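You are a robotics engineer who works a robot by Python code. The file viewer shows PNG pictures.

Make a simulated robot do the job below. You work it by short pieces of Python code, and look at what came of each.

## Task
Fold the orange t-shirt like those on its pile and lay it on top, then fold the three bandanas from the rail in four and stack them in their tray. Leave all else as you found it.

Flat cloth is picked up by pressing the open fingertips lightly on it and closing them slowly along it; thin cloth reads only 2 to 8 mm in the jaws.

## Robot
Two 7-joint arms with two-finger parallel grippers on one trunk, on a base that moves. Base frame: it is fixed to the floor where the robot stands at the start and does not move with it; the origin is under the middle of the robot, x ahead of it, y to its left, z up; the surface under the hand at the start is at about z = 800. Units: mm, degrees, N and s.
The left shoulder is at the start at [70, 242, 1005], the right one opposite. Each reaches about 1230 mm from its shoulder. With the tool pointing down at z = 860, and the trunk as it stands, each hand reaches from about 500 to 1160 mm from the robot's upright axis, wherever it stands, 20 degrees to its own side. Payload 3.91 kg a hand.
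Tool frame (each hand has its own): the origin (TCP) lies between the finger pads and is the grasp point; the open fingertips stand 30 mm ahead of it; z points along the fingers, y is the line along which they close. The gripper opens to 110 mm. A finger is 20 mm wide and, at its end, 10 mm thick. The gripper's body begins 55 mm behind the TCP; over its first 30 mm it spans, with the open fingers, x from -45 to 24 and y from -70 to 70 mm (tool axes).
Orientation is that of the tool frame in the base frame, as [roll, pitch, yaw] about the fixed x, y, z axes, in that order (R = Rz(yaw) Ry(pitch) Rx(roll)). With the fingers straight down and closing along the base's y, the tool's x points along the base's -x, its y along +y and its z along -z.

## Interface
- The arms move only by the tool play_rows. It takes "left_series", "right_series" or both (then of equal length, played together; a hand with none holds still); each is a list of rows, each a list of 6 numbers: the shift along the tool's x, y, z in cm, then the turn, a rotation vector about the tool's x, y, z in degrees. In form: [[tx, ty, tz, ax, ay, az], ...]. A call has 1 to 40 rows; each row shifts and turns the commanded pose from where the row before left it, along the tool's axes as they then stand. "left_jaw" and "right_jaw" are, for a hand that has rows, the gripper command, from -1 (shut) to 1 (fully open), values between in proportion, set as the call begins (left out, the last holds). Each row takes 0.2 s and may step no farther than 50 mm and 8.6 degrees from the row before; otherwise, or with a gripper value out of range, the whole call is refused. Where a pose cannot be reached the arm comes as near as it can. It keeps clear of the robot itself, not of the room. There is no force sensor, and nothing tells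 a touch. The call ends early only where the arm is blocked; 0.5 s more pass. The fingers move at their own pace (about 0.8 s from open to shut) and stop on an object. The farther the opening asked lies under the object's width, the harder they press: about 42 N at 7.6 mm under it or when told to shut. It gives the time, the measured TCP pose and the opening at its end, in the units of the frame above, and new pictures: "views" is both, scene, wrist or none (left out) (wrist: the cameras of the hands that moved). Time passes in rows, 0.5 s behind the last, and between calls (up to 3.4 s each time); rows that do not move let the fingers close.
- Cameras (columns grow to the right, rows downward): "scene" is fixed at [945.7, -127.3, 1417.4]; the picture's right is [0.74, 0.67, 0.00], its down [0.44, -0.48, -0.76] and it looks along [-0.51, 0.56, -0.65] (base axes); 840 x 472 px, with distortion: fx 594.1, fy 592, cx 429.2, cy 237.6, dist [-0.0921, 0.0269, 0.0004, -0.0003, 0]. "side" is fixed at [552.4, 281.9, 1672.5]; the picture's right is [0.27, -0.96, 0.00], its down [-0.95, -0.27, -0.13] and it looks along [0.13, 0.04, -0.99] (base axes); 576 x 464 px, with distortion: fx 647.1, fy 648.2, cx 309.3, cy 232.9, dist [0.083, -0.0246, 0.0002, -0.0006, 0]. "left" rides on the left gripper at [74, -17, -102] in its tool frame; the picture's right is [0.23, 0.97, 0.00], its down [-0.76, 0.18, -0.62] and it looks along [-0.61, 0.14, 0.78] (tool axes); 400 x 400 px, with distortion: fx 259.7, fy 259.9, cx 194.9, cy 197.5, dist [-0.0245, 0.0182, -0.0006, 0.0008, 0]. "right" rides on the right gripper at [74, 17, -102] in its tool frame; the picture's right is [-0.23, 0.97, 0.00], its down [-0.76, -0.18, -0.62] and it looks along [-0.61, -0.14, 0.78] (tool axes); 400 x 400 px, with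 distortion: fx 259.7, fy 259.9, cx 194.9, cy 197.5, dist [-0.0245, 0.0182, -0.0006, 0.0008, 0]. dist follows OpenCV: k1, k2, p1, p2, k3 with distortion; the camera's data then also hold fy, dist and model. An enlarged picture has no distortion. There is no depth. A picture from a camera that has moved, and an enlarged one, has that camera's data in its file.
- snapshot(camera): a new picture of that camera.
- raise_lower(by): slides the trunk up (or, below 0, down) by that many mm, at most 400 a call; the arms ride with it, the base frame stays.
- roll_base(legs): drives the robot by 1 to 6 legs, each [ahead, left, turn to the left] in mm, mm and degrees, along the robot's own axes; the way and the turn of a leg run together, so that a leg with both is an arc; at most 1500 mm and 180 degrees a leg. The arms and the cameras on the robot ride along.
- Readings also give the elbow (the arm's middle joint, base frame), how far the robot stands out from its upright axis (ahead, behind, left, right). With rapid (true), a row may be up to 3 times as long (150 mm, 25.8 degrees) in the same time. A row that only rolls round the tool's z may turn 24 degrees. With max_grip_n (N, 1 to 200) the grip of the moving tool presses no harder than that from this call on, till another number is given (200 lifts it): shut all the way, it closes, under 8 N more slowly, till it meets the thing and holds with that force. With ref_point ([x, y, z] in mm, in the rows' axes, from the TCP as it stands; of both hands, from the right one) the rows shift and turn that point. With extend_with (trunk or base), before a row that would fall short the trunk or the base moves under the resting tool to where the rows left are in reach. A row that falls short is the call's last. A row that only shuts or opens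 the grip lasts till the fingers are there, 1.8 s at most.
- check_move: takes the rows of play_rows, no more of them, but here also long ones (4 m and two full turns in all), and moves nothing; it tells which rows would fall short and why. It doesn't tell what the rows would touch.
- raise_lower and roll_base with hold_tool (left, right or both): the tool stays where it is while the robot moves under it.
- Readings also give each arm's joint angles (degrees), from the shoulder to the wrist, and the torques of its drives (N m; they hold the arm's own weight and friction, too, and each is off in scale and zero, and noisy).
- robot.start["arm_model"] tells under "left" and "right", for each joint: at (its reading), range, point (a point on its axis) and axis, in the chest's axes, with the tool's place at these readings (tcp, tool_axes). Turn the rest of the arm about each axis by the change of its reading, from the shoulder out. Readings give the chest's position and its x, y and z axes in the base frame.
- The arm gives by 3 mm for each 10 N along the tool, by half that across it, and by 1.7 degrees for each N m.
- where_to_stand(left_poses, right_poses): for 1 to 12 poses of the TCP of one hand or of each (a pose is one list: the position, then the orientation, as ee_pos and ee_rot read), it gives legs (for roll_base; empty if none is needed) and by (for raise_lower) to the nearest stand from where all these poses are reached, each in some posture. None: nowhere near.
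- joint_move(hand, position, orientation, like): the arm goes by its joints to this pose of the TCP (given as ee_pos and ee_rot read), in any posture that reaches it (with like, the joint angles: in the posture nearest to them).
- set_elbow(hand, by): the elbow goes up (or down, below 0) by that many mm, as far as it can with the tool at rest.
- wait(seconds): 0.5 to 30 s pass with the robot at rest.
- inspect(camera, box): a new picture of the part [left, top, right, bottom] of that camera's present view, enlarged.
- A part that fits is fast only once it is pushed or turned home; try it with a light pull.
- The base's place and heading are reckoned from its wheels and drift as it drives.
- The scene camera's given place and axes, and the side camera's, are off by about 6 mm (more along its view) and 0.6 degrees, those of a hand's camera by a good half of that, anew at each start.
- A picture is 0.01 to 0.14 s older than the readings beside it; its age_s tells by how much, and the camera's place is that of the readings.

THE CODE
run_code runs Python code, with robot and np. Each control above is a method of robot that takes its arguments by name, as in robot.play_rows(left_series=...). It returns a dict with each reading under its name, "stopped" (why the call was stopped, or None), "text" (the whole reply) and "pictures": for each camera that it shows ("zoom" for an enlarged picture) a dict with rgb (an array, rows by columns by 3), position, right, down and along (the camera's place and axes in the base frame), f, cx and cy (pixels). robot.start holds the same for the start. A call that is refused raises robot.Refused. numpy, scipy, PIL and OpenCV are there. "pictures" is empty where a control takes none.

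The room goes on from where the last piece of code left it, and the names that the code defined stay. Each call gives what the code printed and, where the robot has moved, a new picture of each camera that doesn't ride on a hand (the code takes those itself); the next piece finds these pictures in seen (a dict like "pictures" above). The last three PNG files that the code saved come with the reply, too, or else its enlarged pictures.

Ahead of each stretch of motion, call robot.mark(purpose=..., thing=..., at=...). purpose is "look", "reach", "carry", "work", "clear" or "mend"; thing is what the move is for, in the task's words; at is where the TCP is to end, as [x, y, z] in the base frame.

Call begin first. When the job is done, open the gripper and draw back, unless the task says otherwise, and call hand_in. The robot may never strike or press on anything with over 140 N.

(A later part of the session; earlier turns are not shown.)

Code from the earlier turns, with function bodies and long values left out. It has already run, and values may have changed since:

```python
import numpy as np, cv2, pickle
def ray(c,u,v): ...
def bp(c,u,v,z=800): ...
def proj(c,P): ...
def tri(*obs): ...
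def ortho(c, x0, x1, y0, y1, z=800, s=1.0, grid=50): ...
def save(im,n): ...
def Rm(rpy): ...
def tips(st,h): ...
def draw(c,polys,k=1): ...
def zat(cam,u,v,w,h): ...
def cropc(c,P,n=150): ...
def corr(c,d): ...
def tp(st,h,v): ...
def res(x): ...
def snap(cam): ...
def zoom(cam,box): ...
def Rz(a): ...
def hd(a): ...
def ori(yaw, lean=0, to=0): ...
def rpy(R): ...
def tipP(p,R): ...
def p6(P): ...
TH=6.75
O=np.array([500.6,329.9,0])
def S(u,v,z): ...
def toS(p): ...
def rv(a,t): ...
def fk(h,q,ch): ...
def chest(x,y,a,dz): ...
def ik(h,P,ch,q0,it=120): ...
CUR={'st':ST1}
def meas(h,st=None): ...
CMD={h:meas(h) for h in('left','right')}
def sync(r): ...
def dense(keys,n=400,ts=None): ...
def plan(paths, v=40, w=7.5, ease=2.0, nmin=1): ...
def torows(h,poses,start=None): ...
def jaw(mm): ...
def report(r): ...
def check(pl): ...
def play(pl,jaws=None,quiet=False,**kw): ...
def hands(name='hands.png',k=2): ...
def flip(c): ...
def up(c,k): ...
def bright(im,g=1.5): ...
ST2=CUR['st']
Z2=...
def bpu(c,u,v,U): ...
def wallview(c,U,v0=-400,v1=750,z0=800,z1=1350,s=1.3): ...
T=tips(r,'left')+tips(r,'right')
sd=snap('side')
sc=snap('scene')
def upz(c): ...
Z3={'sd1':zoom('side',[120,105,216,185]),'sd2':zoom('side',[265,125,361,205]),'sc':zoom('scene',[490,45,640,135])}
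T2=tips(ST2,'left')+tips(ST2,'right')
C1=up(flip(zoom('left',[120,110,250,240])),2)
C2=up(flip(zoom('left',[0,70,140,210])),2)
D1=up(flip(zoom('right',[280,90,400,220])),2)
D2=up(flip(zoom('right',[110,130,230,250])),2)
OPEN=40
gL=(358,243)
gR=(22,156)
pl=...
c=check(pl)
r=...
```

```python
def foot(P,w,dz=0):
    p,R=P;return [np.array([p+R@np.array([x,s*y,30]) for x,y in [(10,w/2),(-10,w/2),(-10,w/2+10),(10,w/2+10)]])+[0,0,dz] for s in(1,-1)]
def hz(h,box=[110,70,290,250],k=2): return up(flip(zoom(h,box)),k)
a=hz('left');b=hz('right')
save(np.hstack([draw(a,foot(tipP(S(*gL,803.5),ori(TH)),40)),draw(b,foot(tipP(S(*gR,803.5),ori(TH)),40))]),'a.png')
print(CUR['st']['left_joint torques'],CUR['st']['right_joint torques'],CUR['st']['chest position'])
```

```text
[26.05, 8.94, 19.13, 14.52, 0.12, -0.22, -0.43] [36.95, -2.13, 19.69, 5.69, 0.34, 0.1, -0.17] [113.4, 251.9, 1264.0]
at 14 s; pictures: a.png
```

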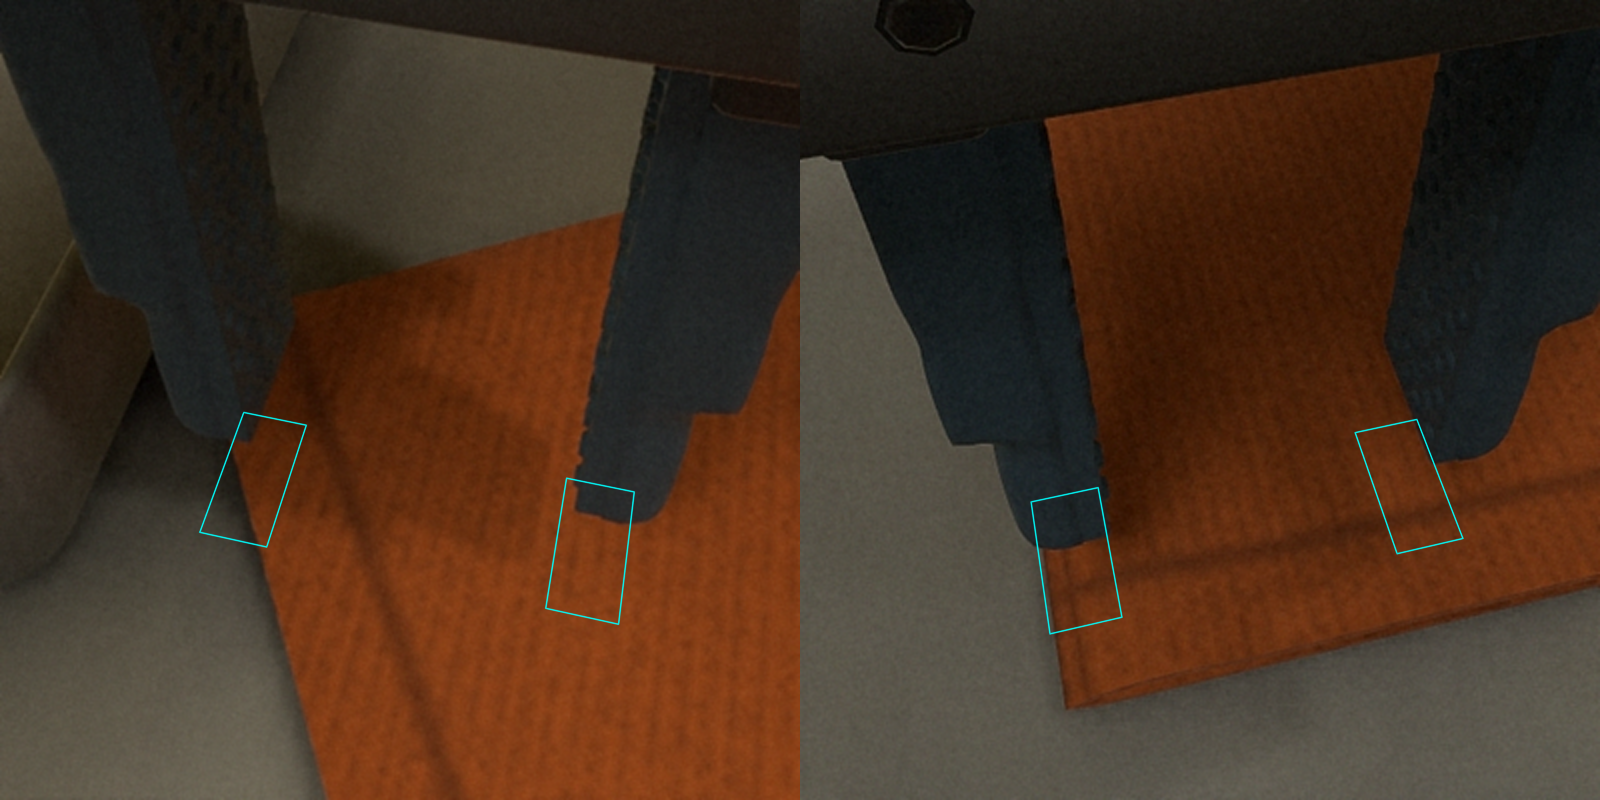

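```python
gR=(21,158)
robot.mark(purpose='reach',thing='orange t-shirt: left cuff and left hem corner',at=[float(a) for a in S(*gL,830.5)])
pl=plan({'left':[tipP(S(*gL,800.5),ori(TH))],'right':[tipP(S(*gR,800.5),ori(TH))]},v=10,ease=1.5)
r=play(pl)
print(r['left_joint torques'],r['right_joint torques'],r['chest position'])
a=hz('left');b=hz('right');save(bright(np.hstack([a['rgb'],b['rgb']]),1.4),'a.png')
save(zoom('scene',[640,230,780,309])['rgb'],'b.png')
```

```text
t 14.8 stopped None
  left tip [827.7 612.6 802.3] err [ 0.1 -0.8  1.8] 0.3 w 39.8 q [ 42.  42. -49. 100.  57. -99.  42.] elb [398.0, 873.0, 972.0]
  right tip [502.9 487.9 802.5] err [ 0.1 -1.4  2. ] 0.2 w 39.8 q [  73.    8. -104.  118.   66.  -84.  114.] elb [716.0, 40.0, 1096.0]
[24.67, 8.95, 17.33, 10.41, -0.14, -0.28, -0.4] [34.91, -2.52, 17.61, 4.36, 0.27, 0.32, -0.21] [112.9, 251.5, 1264.7]
at 15 s; pictures: scene, side, a.png, b.png
```

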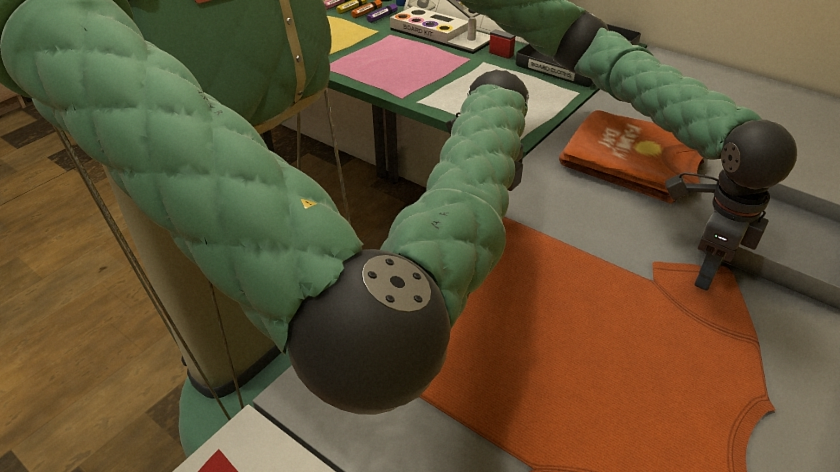

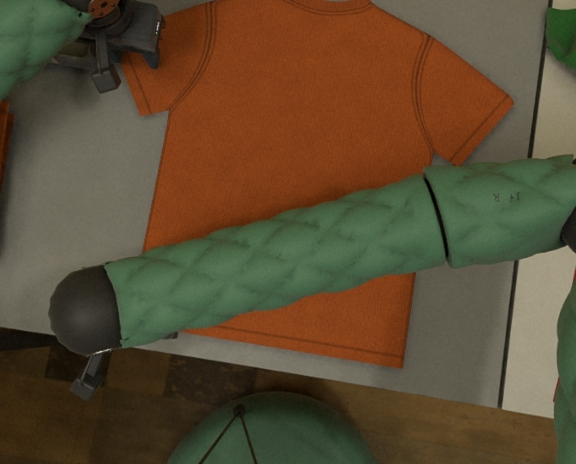

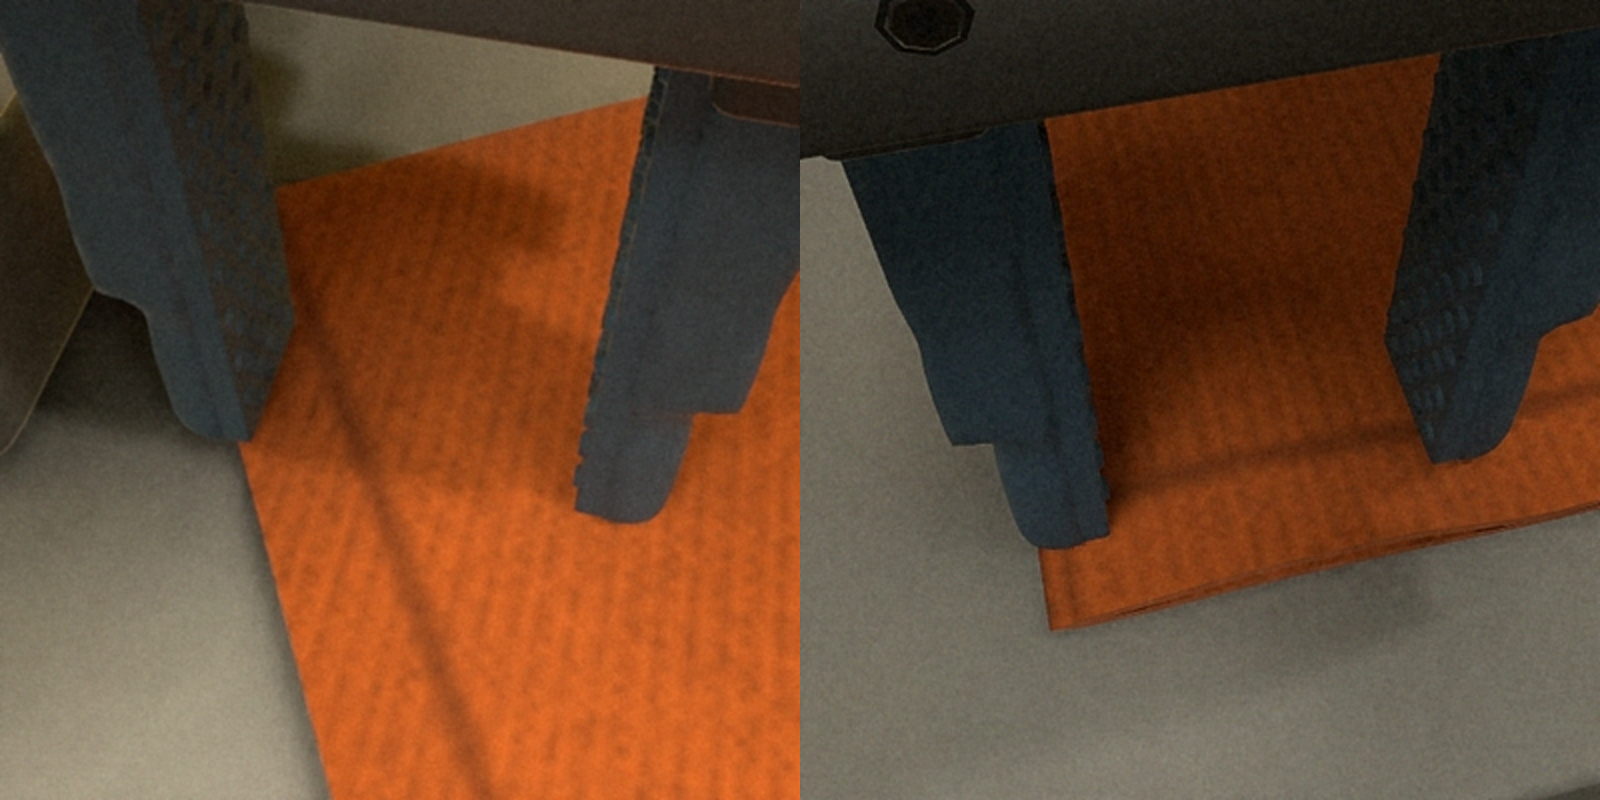

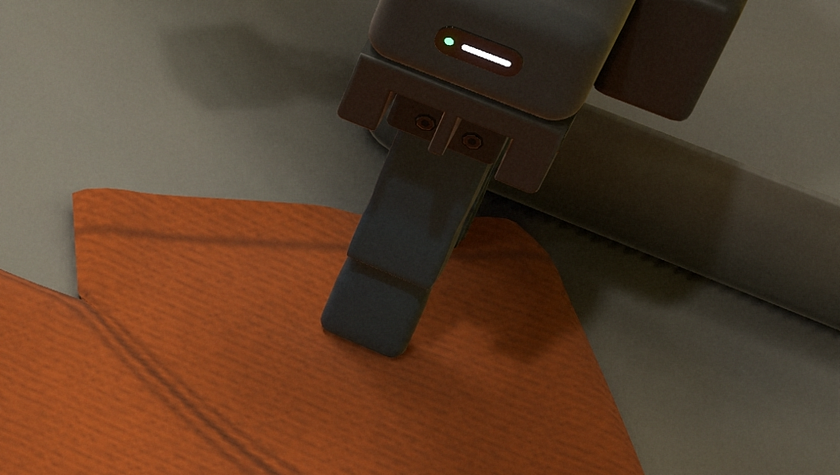

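```python
robot.mark(purpose='reach',thing='orange t-shirt: pinch left cuff and left hem corner',at=[float(a) for a in S(gL[0],gL[1]-15,830.5)])
pl=plan({'left':[tipP(S(gL[0],gL[1]-15,800.5),ori(TH))],'right':[tipP(S(gR[0],gR[1]-15,800.5),ori(TH))]},v=4,ease=0.01)
for h in pl: pl[h]+= [pl[h][-1]]*3
r=play(pl,{'left':0,'right':0},max_grip_n=7.5)
a=hz('left');b=hz('right');save(bright(np.hstack([a['rgb'],b['rgb']]),1.4),'a.png')
save(zoom('scene',[640,230,780,309])['rgb'],'b.png')
```

```text
t 17.0 stopped None
  left tip [829.5 598.2 802.4] err [ 0.2 -0.3  1.9] 0.1 w 11.3 q [ 43.  41. -50. 100.  57. -99.  44.] elb [406.0, 867.0, 971.0]
  right tip [505.2 473.2 802.5] err [ 0.5 -1.2  2. ] 0.2 w 11.7 q [  73.    9. -105.  119.   66.  -84.  114.] elb [717.0, 26.0, 1097.0]
at 17 s; pictures: scene, side, a.png, b.png
```

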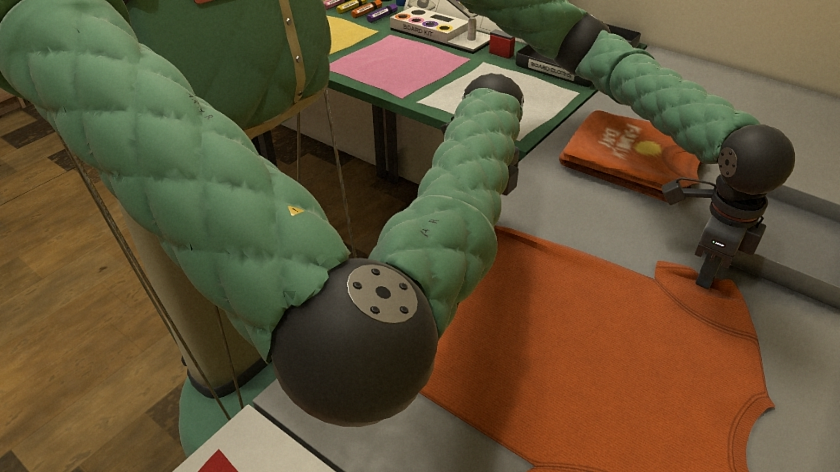

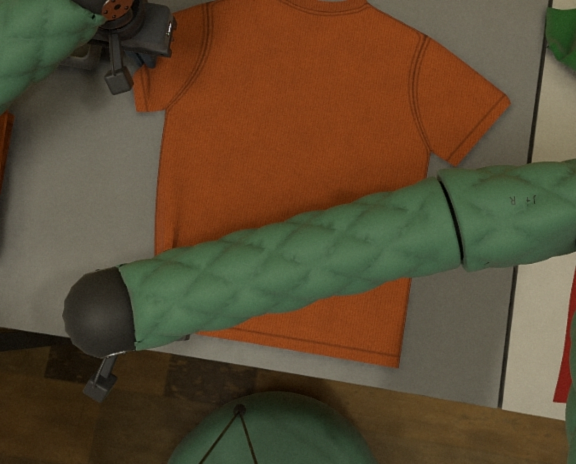

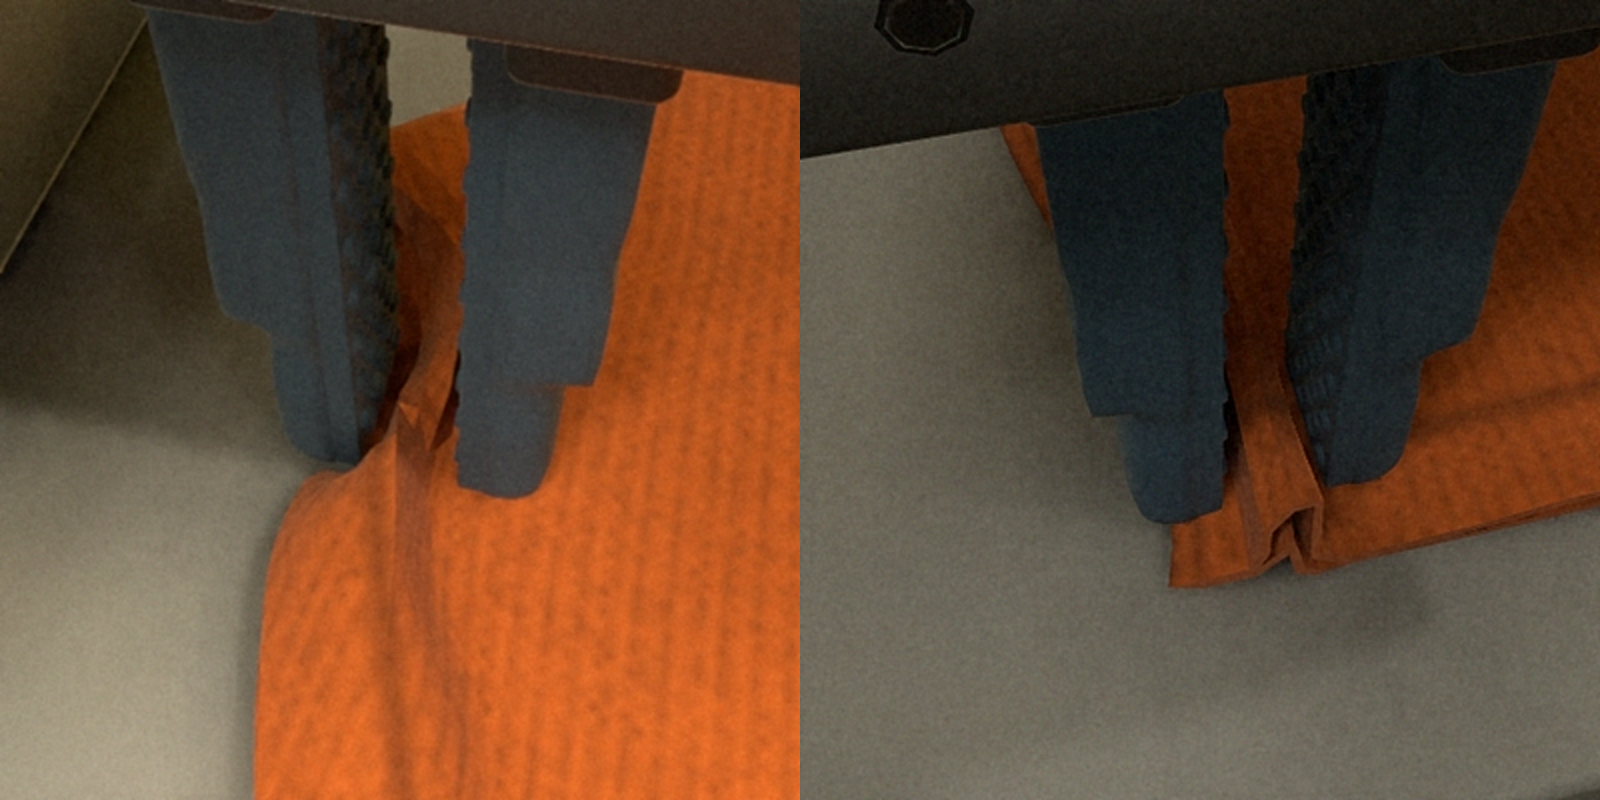

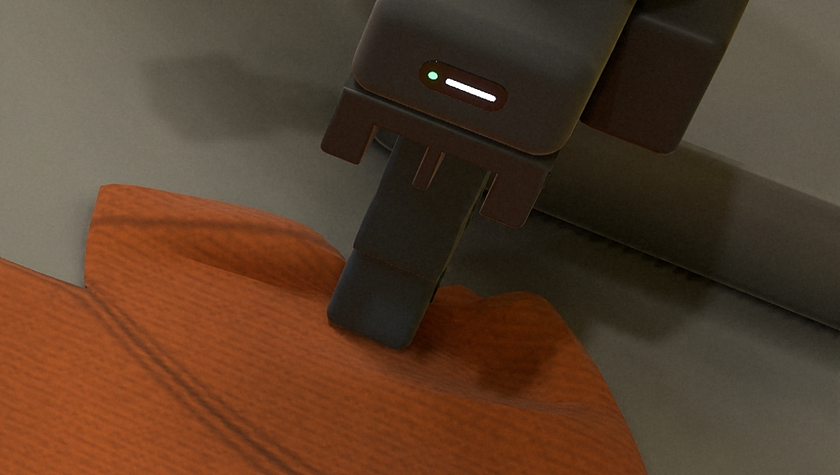

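```python
r=play({h:[CMD[h]] for h in('left','right')},{'left':0,'right':0},max_grip_n=25)
a=hz('left');b=hz('right');save(bright(np.hstack([a['rgb'],b['rgb']]),1.4),'a.png')
def sview(c,u0=-60,u1=560,v0=-330,v1=330,z=803,s=1.5,grid=50):
    d=dict(c);Q=Rz(-TH);d['position']=Q@(np.array(c['position'])-O)
    for k in('right','down','along'): d[k]=Q@np.array(c[k])
    return ortho(d,u0,u1,v0,v1,z,s,grid)
save(sview(snap('side')),'b.png')
```

```text
t 17.8 stopped None
  left tip [830.2 598.4 802.4] err [0.9 0.  1.9] 0.2 w 3.1 q [ 43.  41. -50. 100.  57. -99.  44.] elb [406.0, 867.0, 971.0]
  right tip [505.3 473.5 802.5] err [ 0.7 -0.7  2. ] 0.3 w 3.1 q [  73.    9. -105.  119.   66.  -84.  114.] elb [717.0, 27.0, 1097.0]
at 18 s; pictures: scene, side, a.png, b.png
```

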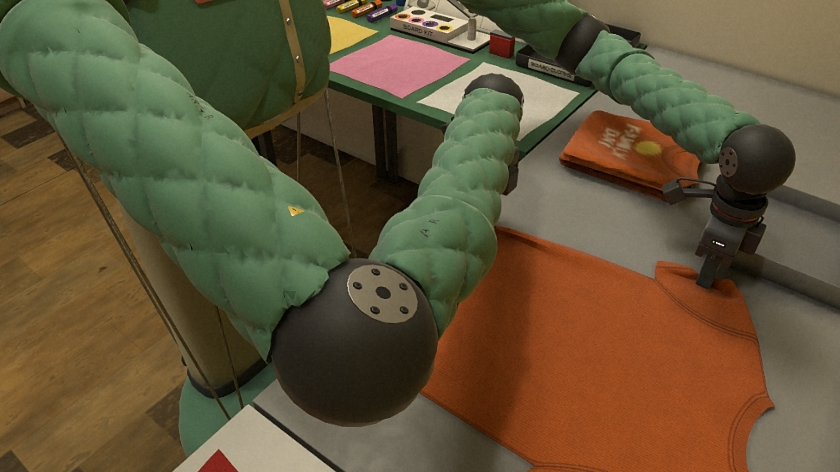

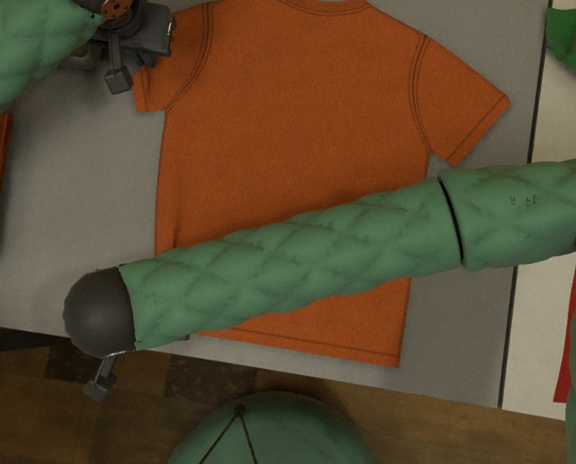

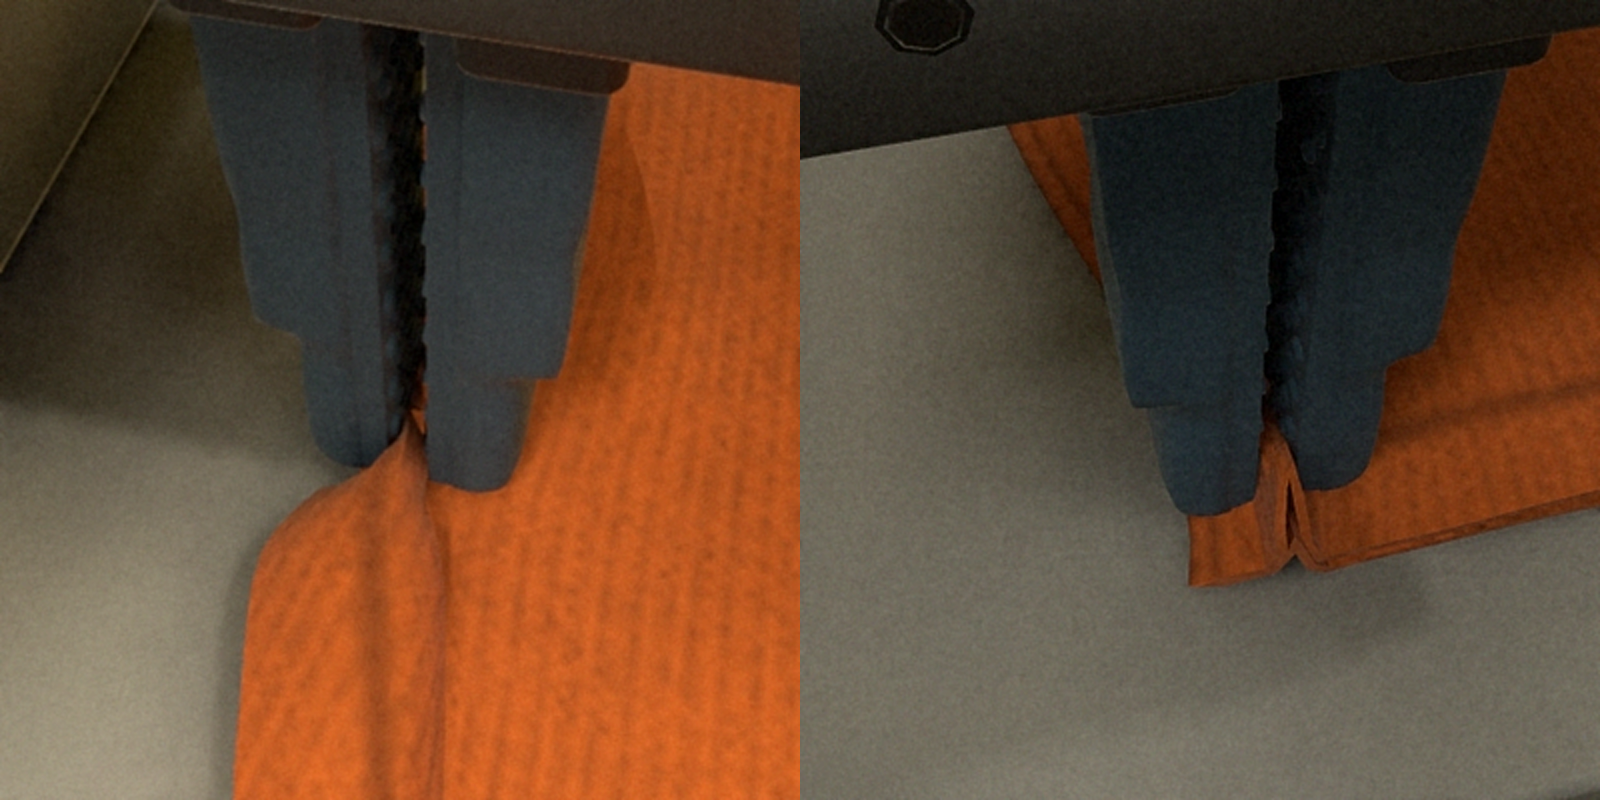

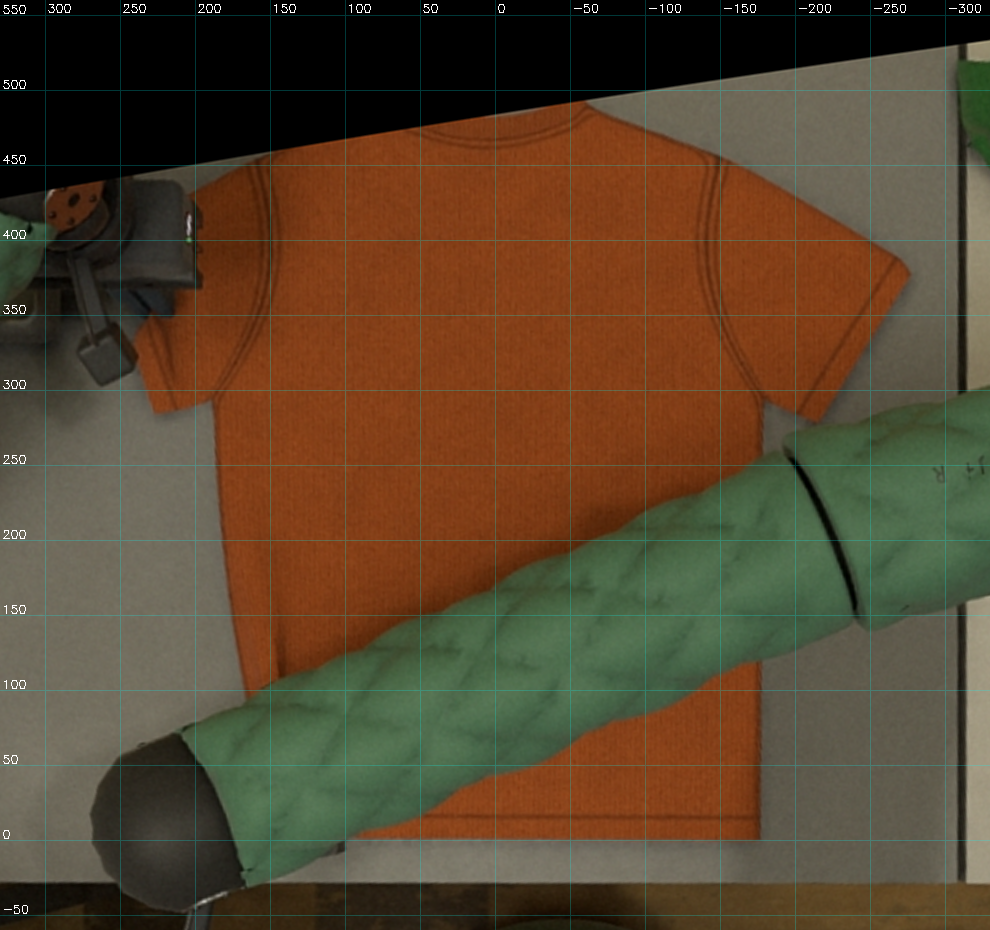

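```python
def arc(u,va,vb,h,ths,lean=40,z0=802.5,z1=813,yaw=TH,u1=None):
    out=[];to=TH-90 if vb<va else TH+90
    for th in ths:
        f=(1-np.cos(np.radians(th)))/2
        uu=u if u1 is None else u+(u1-u)*f
        out.append(tipP(S(uu,va+(vb-va)*f,z0+(z1-z0)*th/180+h*np.sin(np.radians(th))),ori(yaw,lean*min(1,th/150),to)))
    return out
thsA=[25,50,75,100];thsB=[120,140,160,180]
fullL=lambda t:arc(358,228,-21,100,t);fullR=lambda t:arc(21,143,63,45,t)
c=check(plan({'left':fullL(thsA+thsB),'right':fullR(thsA+thsB)},v=28))
if 'every row' in c['text']:
    robot.mark(purpose='work',thing='orange t-shirt: fold the left side in',at=[float(a) for a in fullL([180])[0][0]])
    r=play(plan({'left':fullL(thsA),'right':fullR(thsA)},v=28))
    l,rr=hands()
```

```text
16 rows: every row is in reach
t 21.2 stopped None
  left tip [846.6 452.  907. ] err [ 0.  -1.3  0.2] 0.2 w 3.5 q [  83.   28.  -97.   98.   72. -106.   70.] elb [599.0, 778.0, 1198.0]
  right tip [511.  427.2 852.9] err [ 0.8 -0.6  0.2] 0.2 w 3.5 q [  69.   27. -100.  132.   54.  -64.  110.] elb [686.0, -141.0, 1080.0]
at 21 s; pictures: scene, side, hands.png
```

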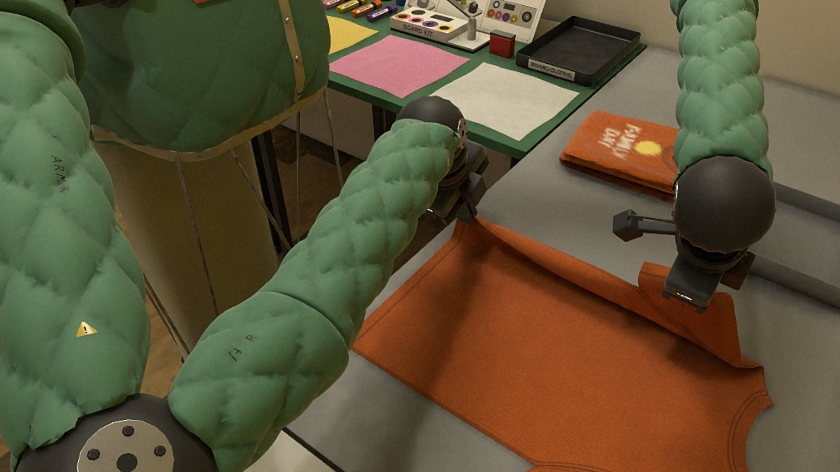

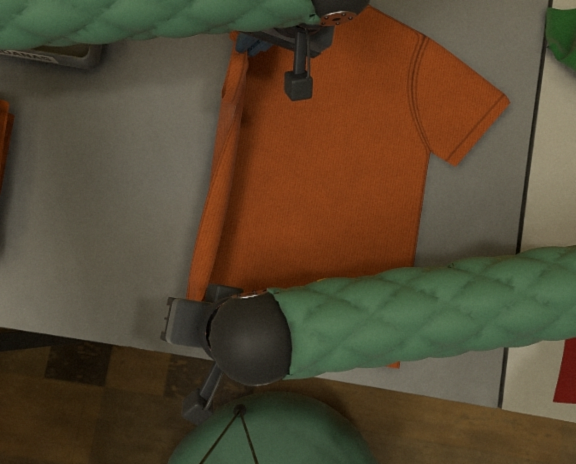

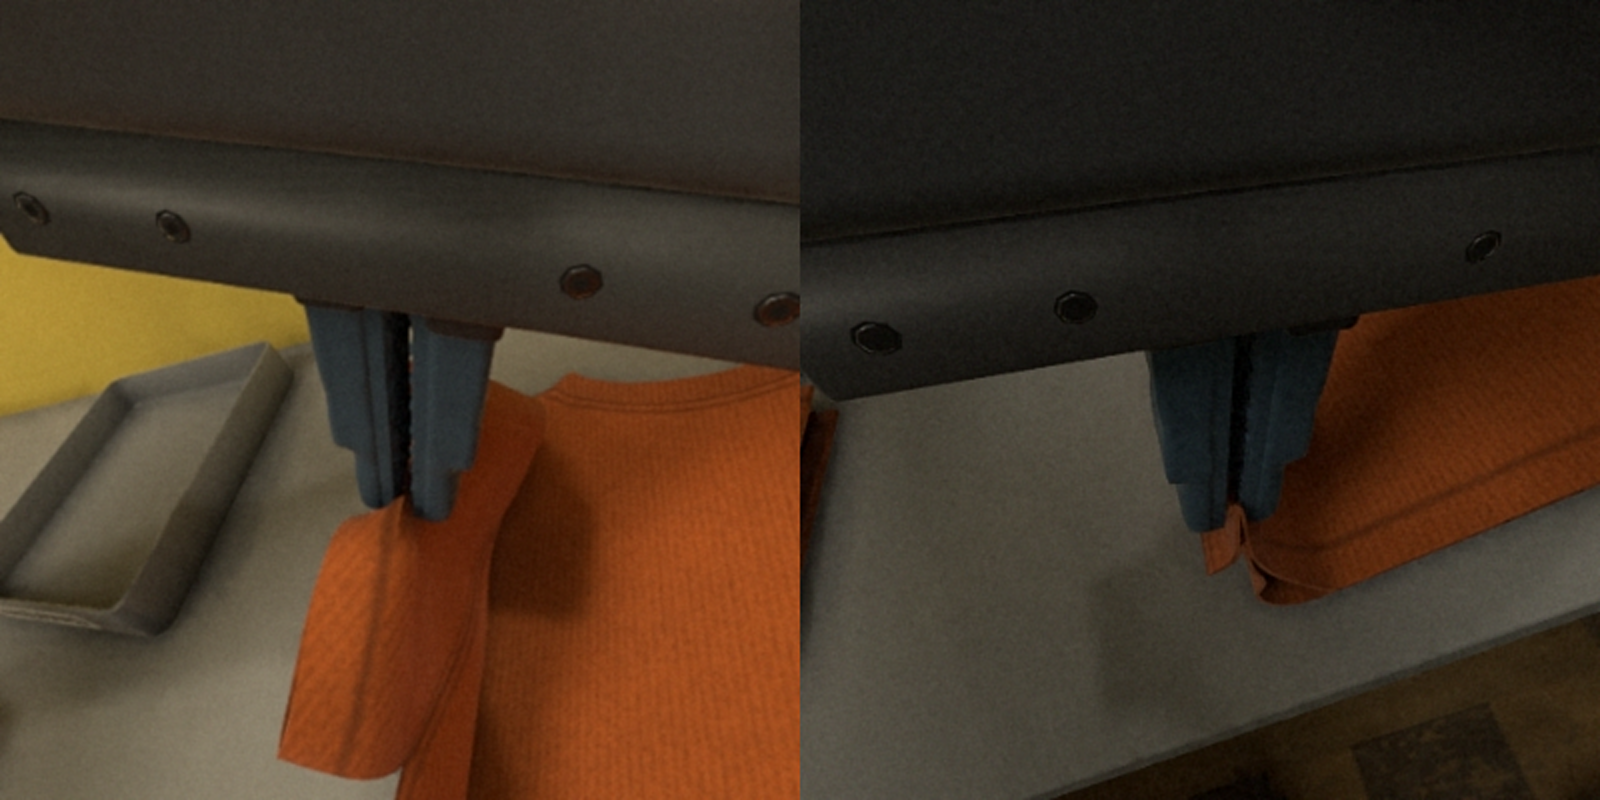

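```python
save(zoom('scene',[440,190,790,400])['rgb'],'a.png')
save(sview(snap('side')),'b.png')
a=hz('left',[100,0,330,230]);b=hz('right');save(bright(np.hstack([a['rgb'],b['rgb']]),1.4),'c.png')
```

```text
at 22 s; pictures: a.png, b.png, c.png
```

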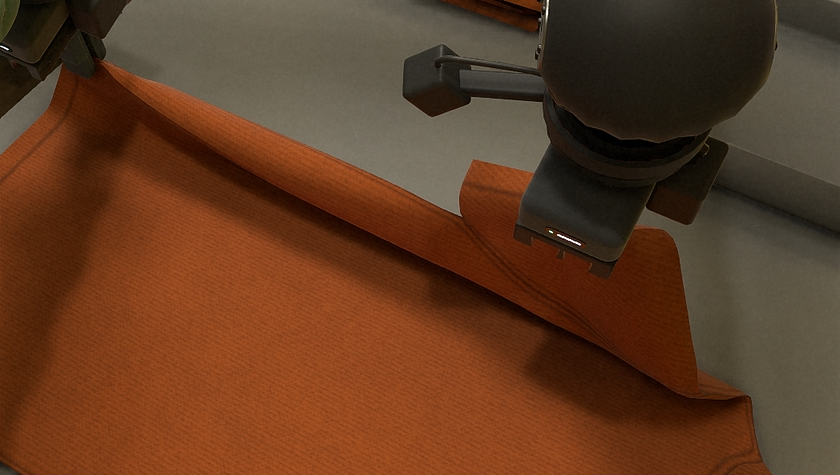

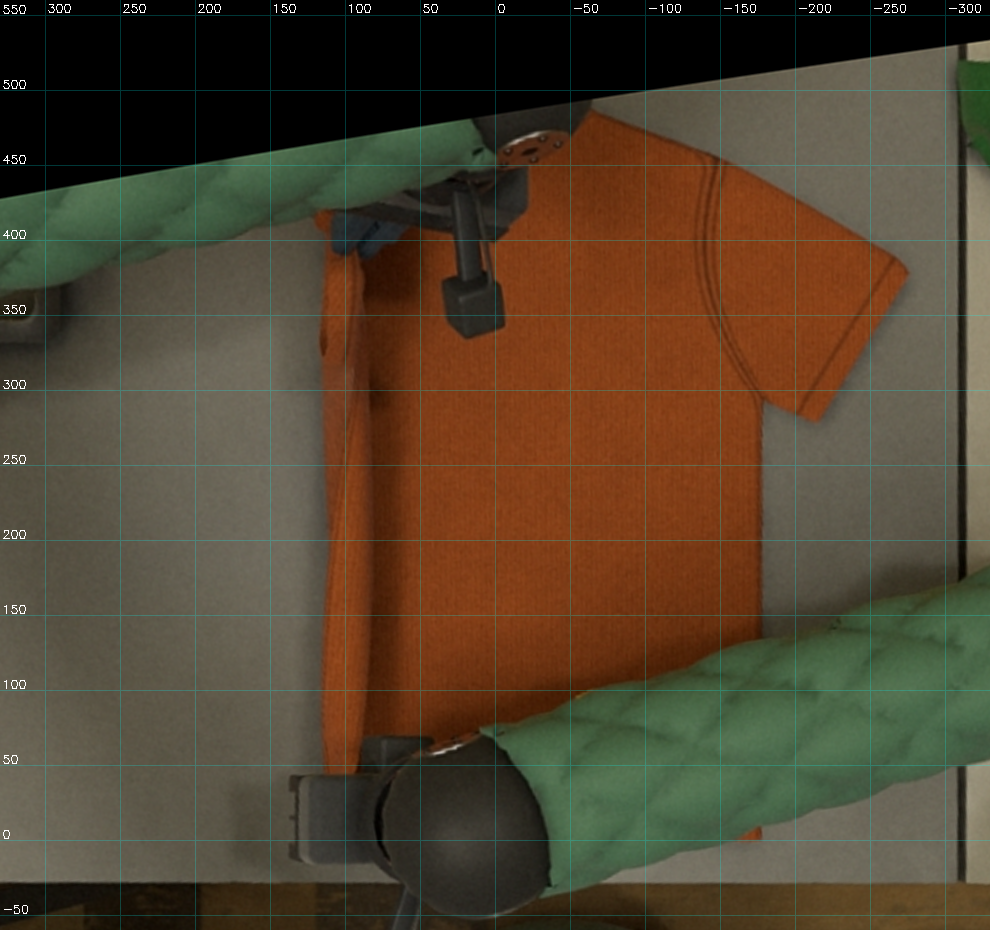

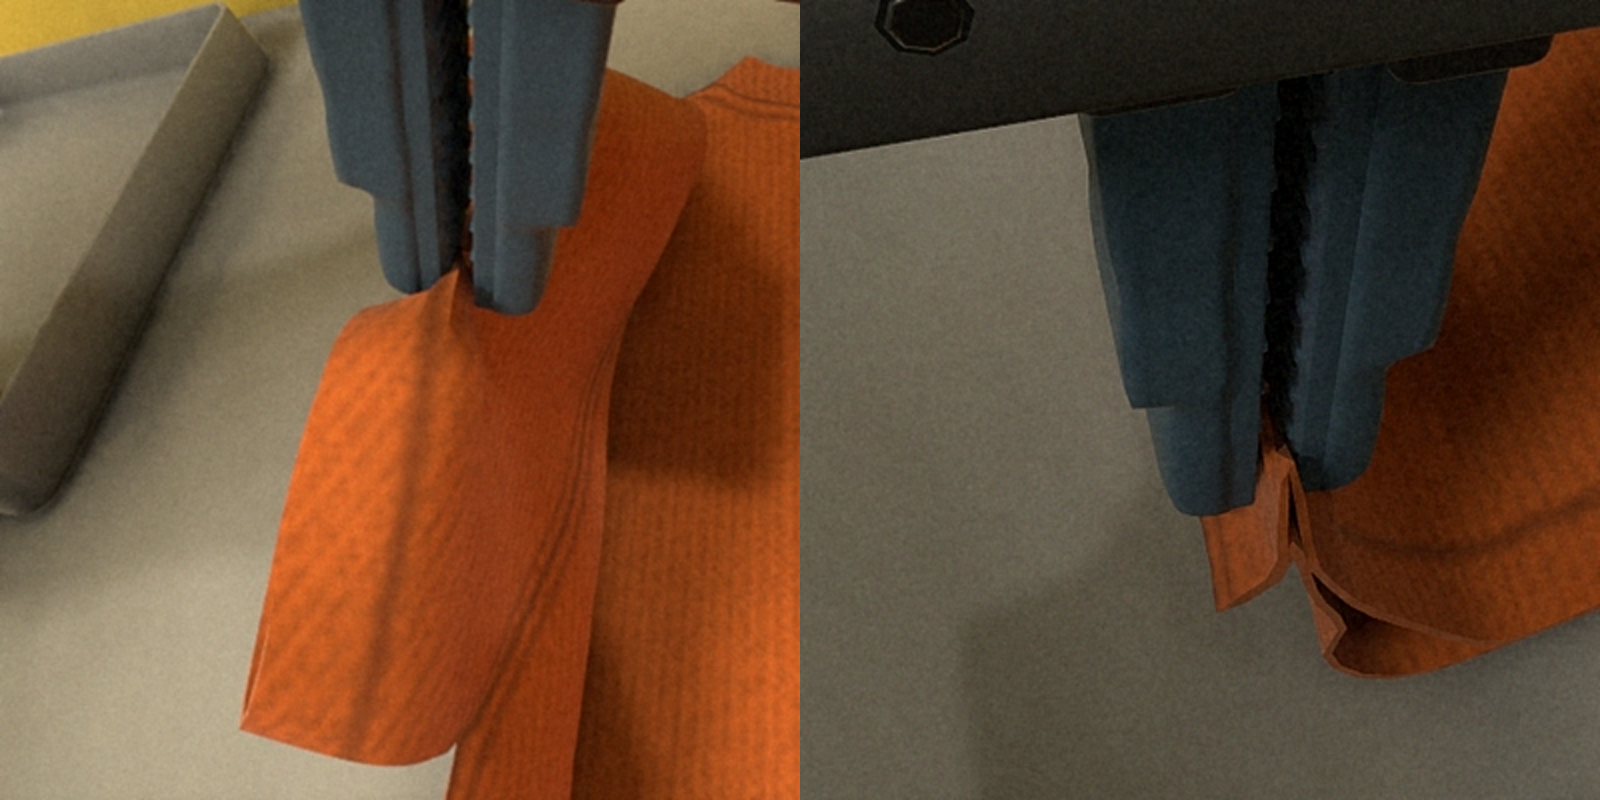

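```python
def K(u,v,z,lean,to,yaw=TH): return tipP(S(u,v,z),ori(yaw,lean,to))
t=TH-90
pl=plan({'left':[K(359,62,932,32,t),K(359,12,900,38,t),K(359,-16,852,40,t),K(358,-22,814,40,t)],
         'right':[K(20,86,852,34,t),K(20,70,840,40,t),K(20,63,825,40,t),K(21,62,814,40,t)]},v=25)
c=check(pl)
if 'every row' in c['text']:
    r=play(pl)
    a=hz('left',[100,0,330,230]);b=hz('right',[70,0,300,230]);save(bright(np.hstack([a['rgb'],b['rgb']]),1.4),'c.png')
    save(sview(snap('side')),'b.png')
```

```text
10 rows: every row is in reach
t 24.7 stopped None
  left tip [858.8 349.8 813.2] err [ 0.1 -0.3 -0.8] 0.2 w 3.5 q [  87.    8. -117.   84.   80. -101.   77.] elb [670.0, 609.0, 1221.0]
  right tip [514.9 393.4 813.4] err [ 0.6 -0.6 -0.6] 0.3 w 3.5 q [  61.   37. -100.  133.   45.  -48.  103.] elb [628.0, -233.0, 1038.0]
at 25 s; pictures: scene, side, c.png, b.png
```

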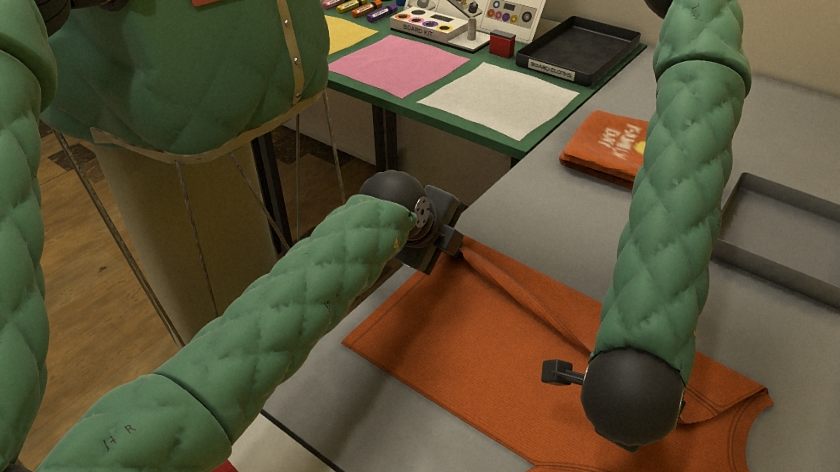

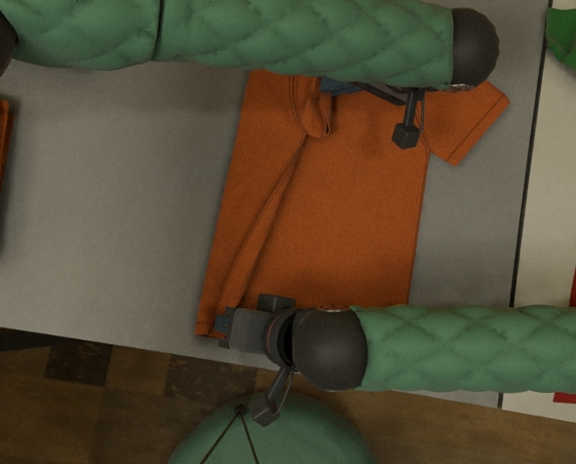

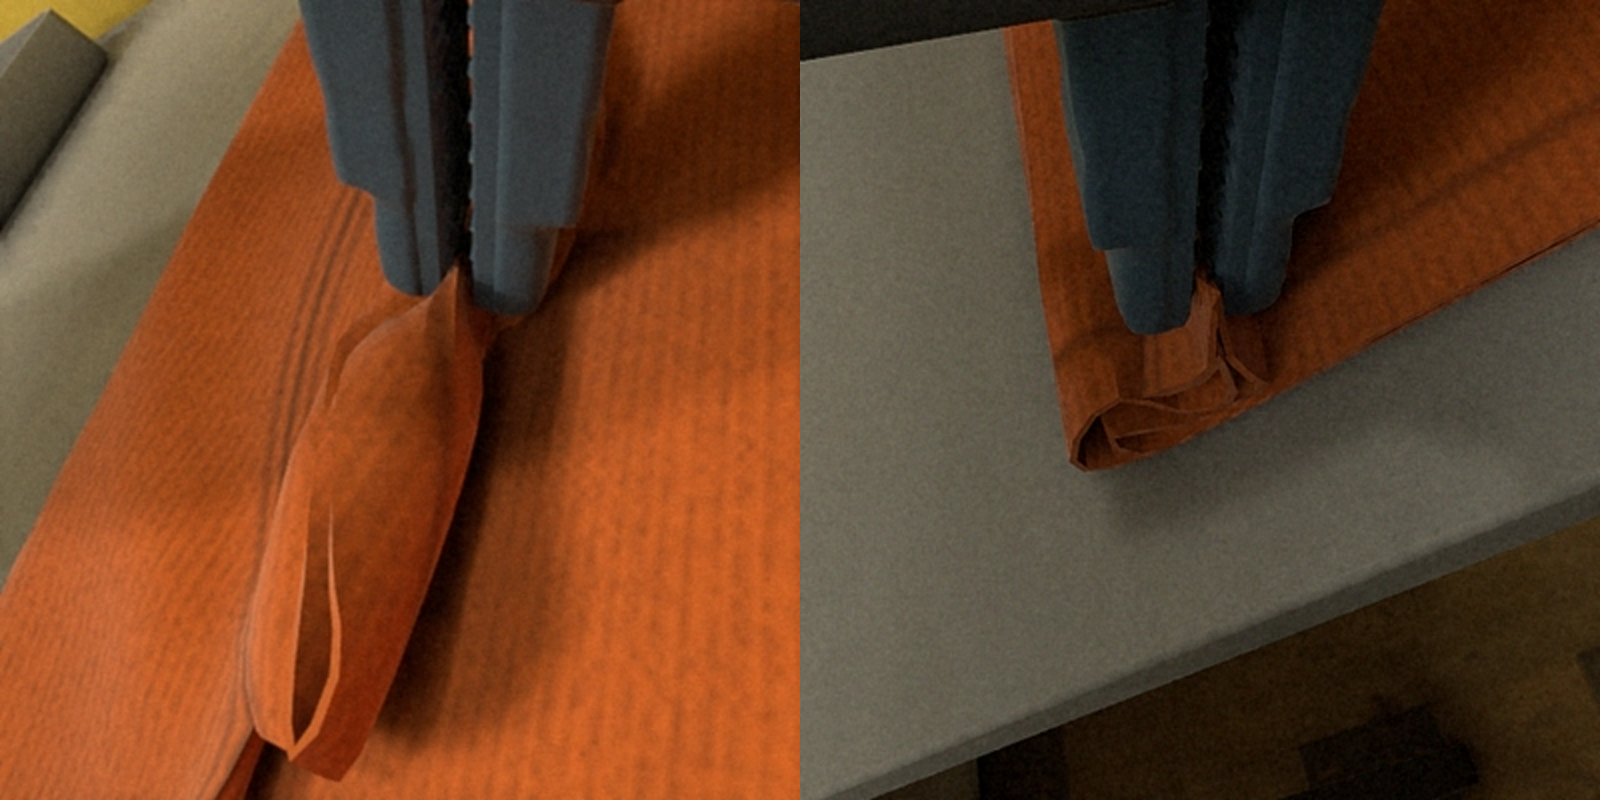

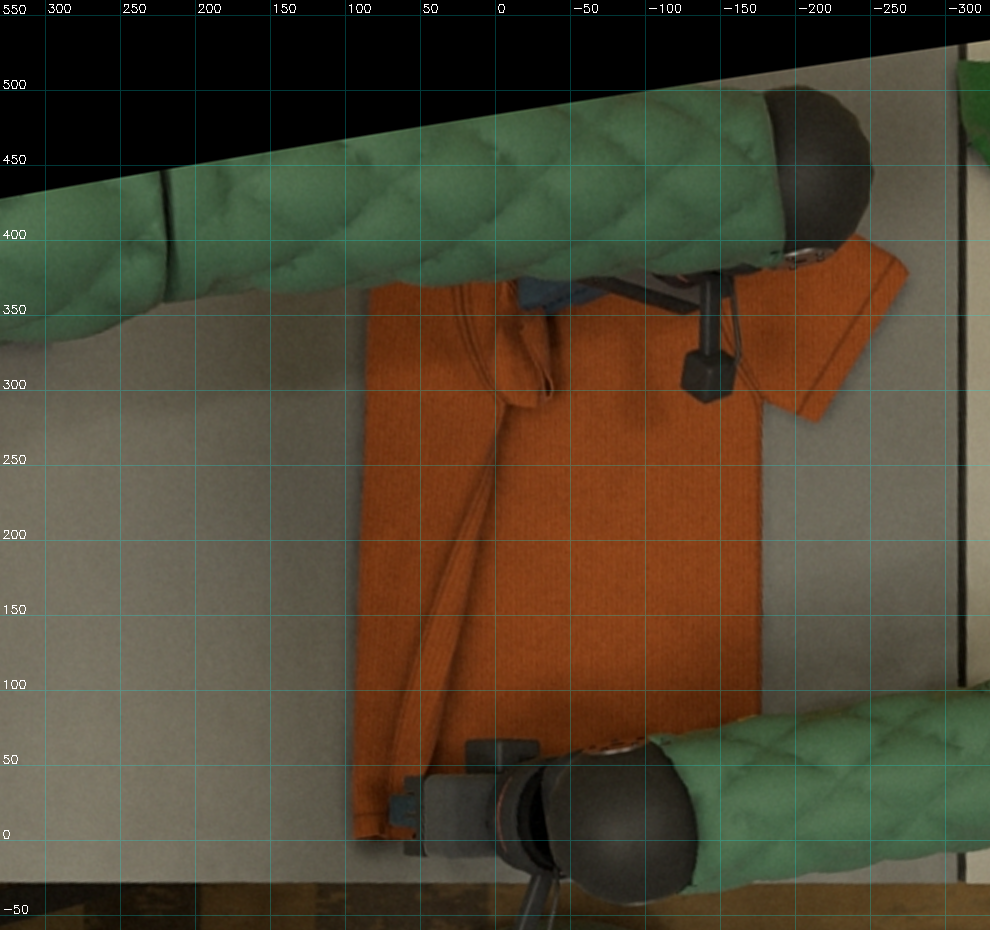

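```python
robot.mark(purpose='mend',thing='orange t-shirt: lay the left fold on its line',at=[float(a) for a in K(358,-18,815,40,t)[0]])
pl=plan({'left':[K(359,30,885,40,t),K(359,84,940,34,t),K(359,106,926,34,t),K(359,66,890,40,t),K(359,24,850,40,t),K(358,-18,815,40,t)],
         'right':[K(20,78,835,40,t),K(20,95,853,34,t),K(20,105,846,34,t),K(20,92,836,40,t),K(20,78,825,40,t),K(21,65,815,40,t)]},v=25)
c=check(pl)
if 'every row' in c['text']:
    r=play(pl)
    a=hz('left',[100,0,330,230]);b=hz('right',[70,0,300,230]);save(bright(np.hstack([a['rgb'],b['rgb']]),1.4),'c.png')
    save(sview(snap('side')),'b.png')
```

```text
17 rows: every row is in reach
t 28.5 stopped None
  left tip [858.7 353.9 814. ] err [ 0.4 -0.3 -1. ] 0.1 w 3.5 q [  87.    9. -117.   84.   80. -101.   77.] elb [669.0, 613.0, 1221.1]
  right tip [514.4 397.4 815.2] err [0.5 0.4 0.2] 0.2 w 3.5 q [  61.   37. -100.  133.   45.  -48.  103.] elb [631.0, -228.0, 1040.0]
at 28 s; pictures: scene, side, c.png, b.png
```

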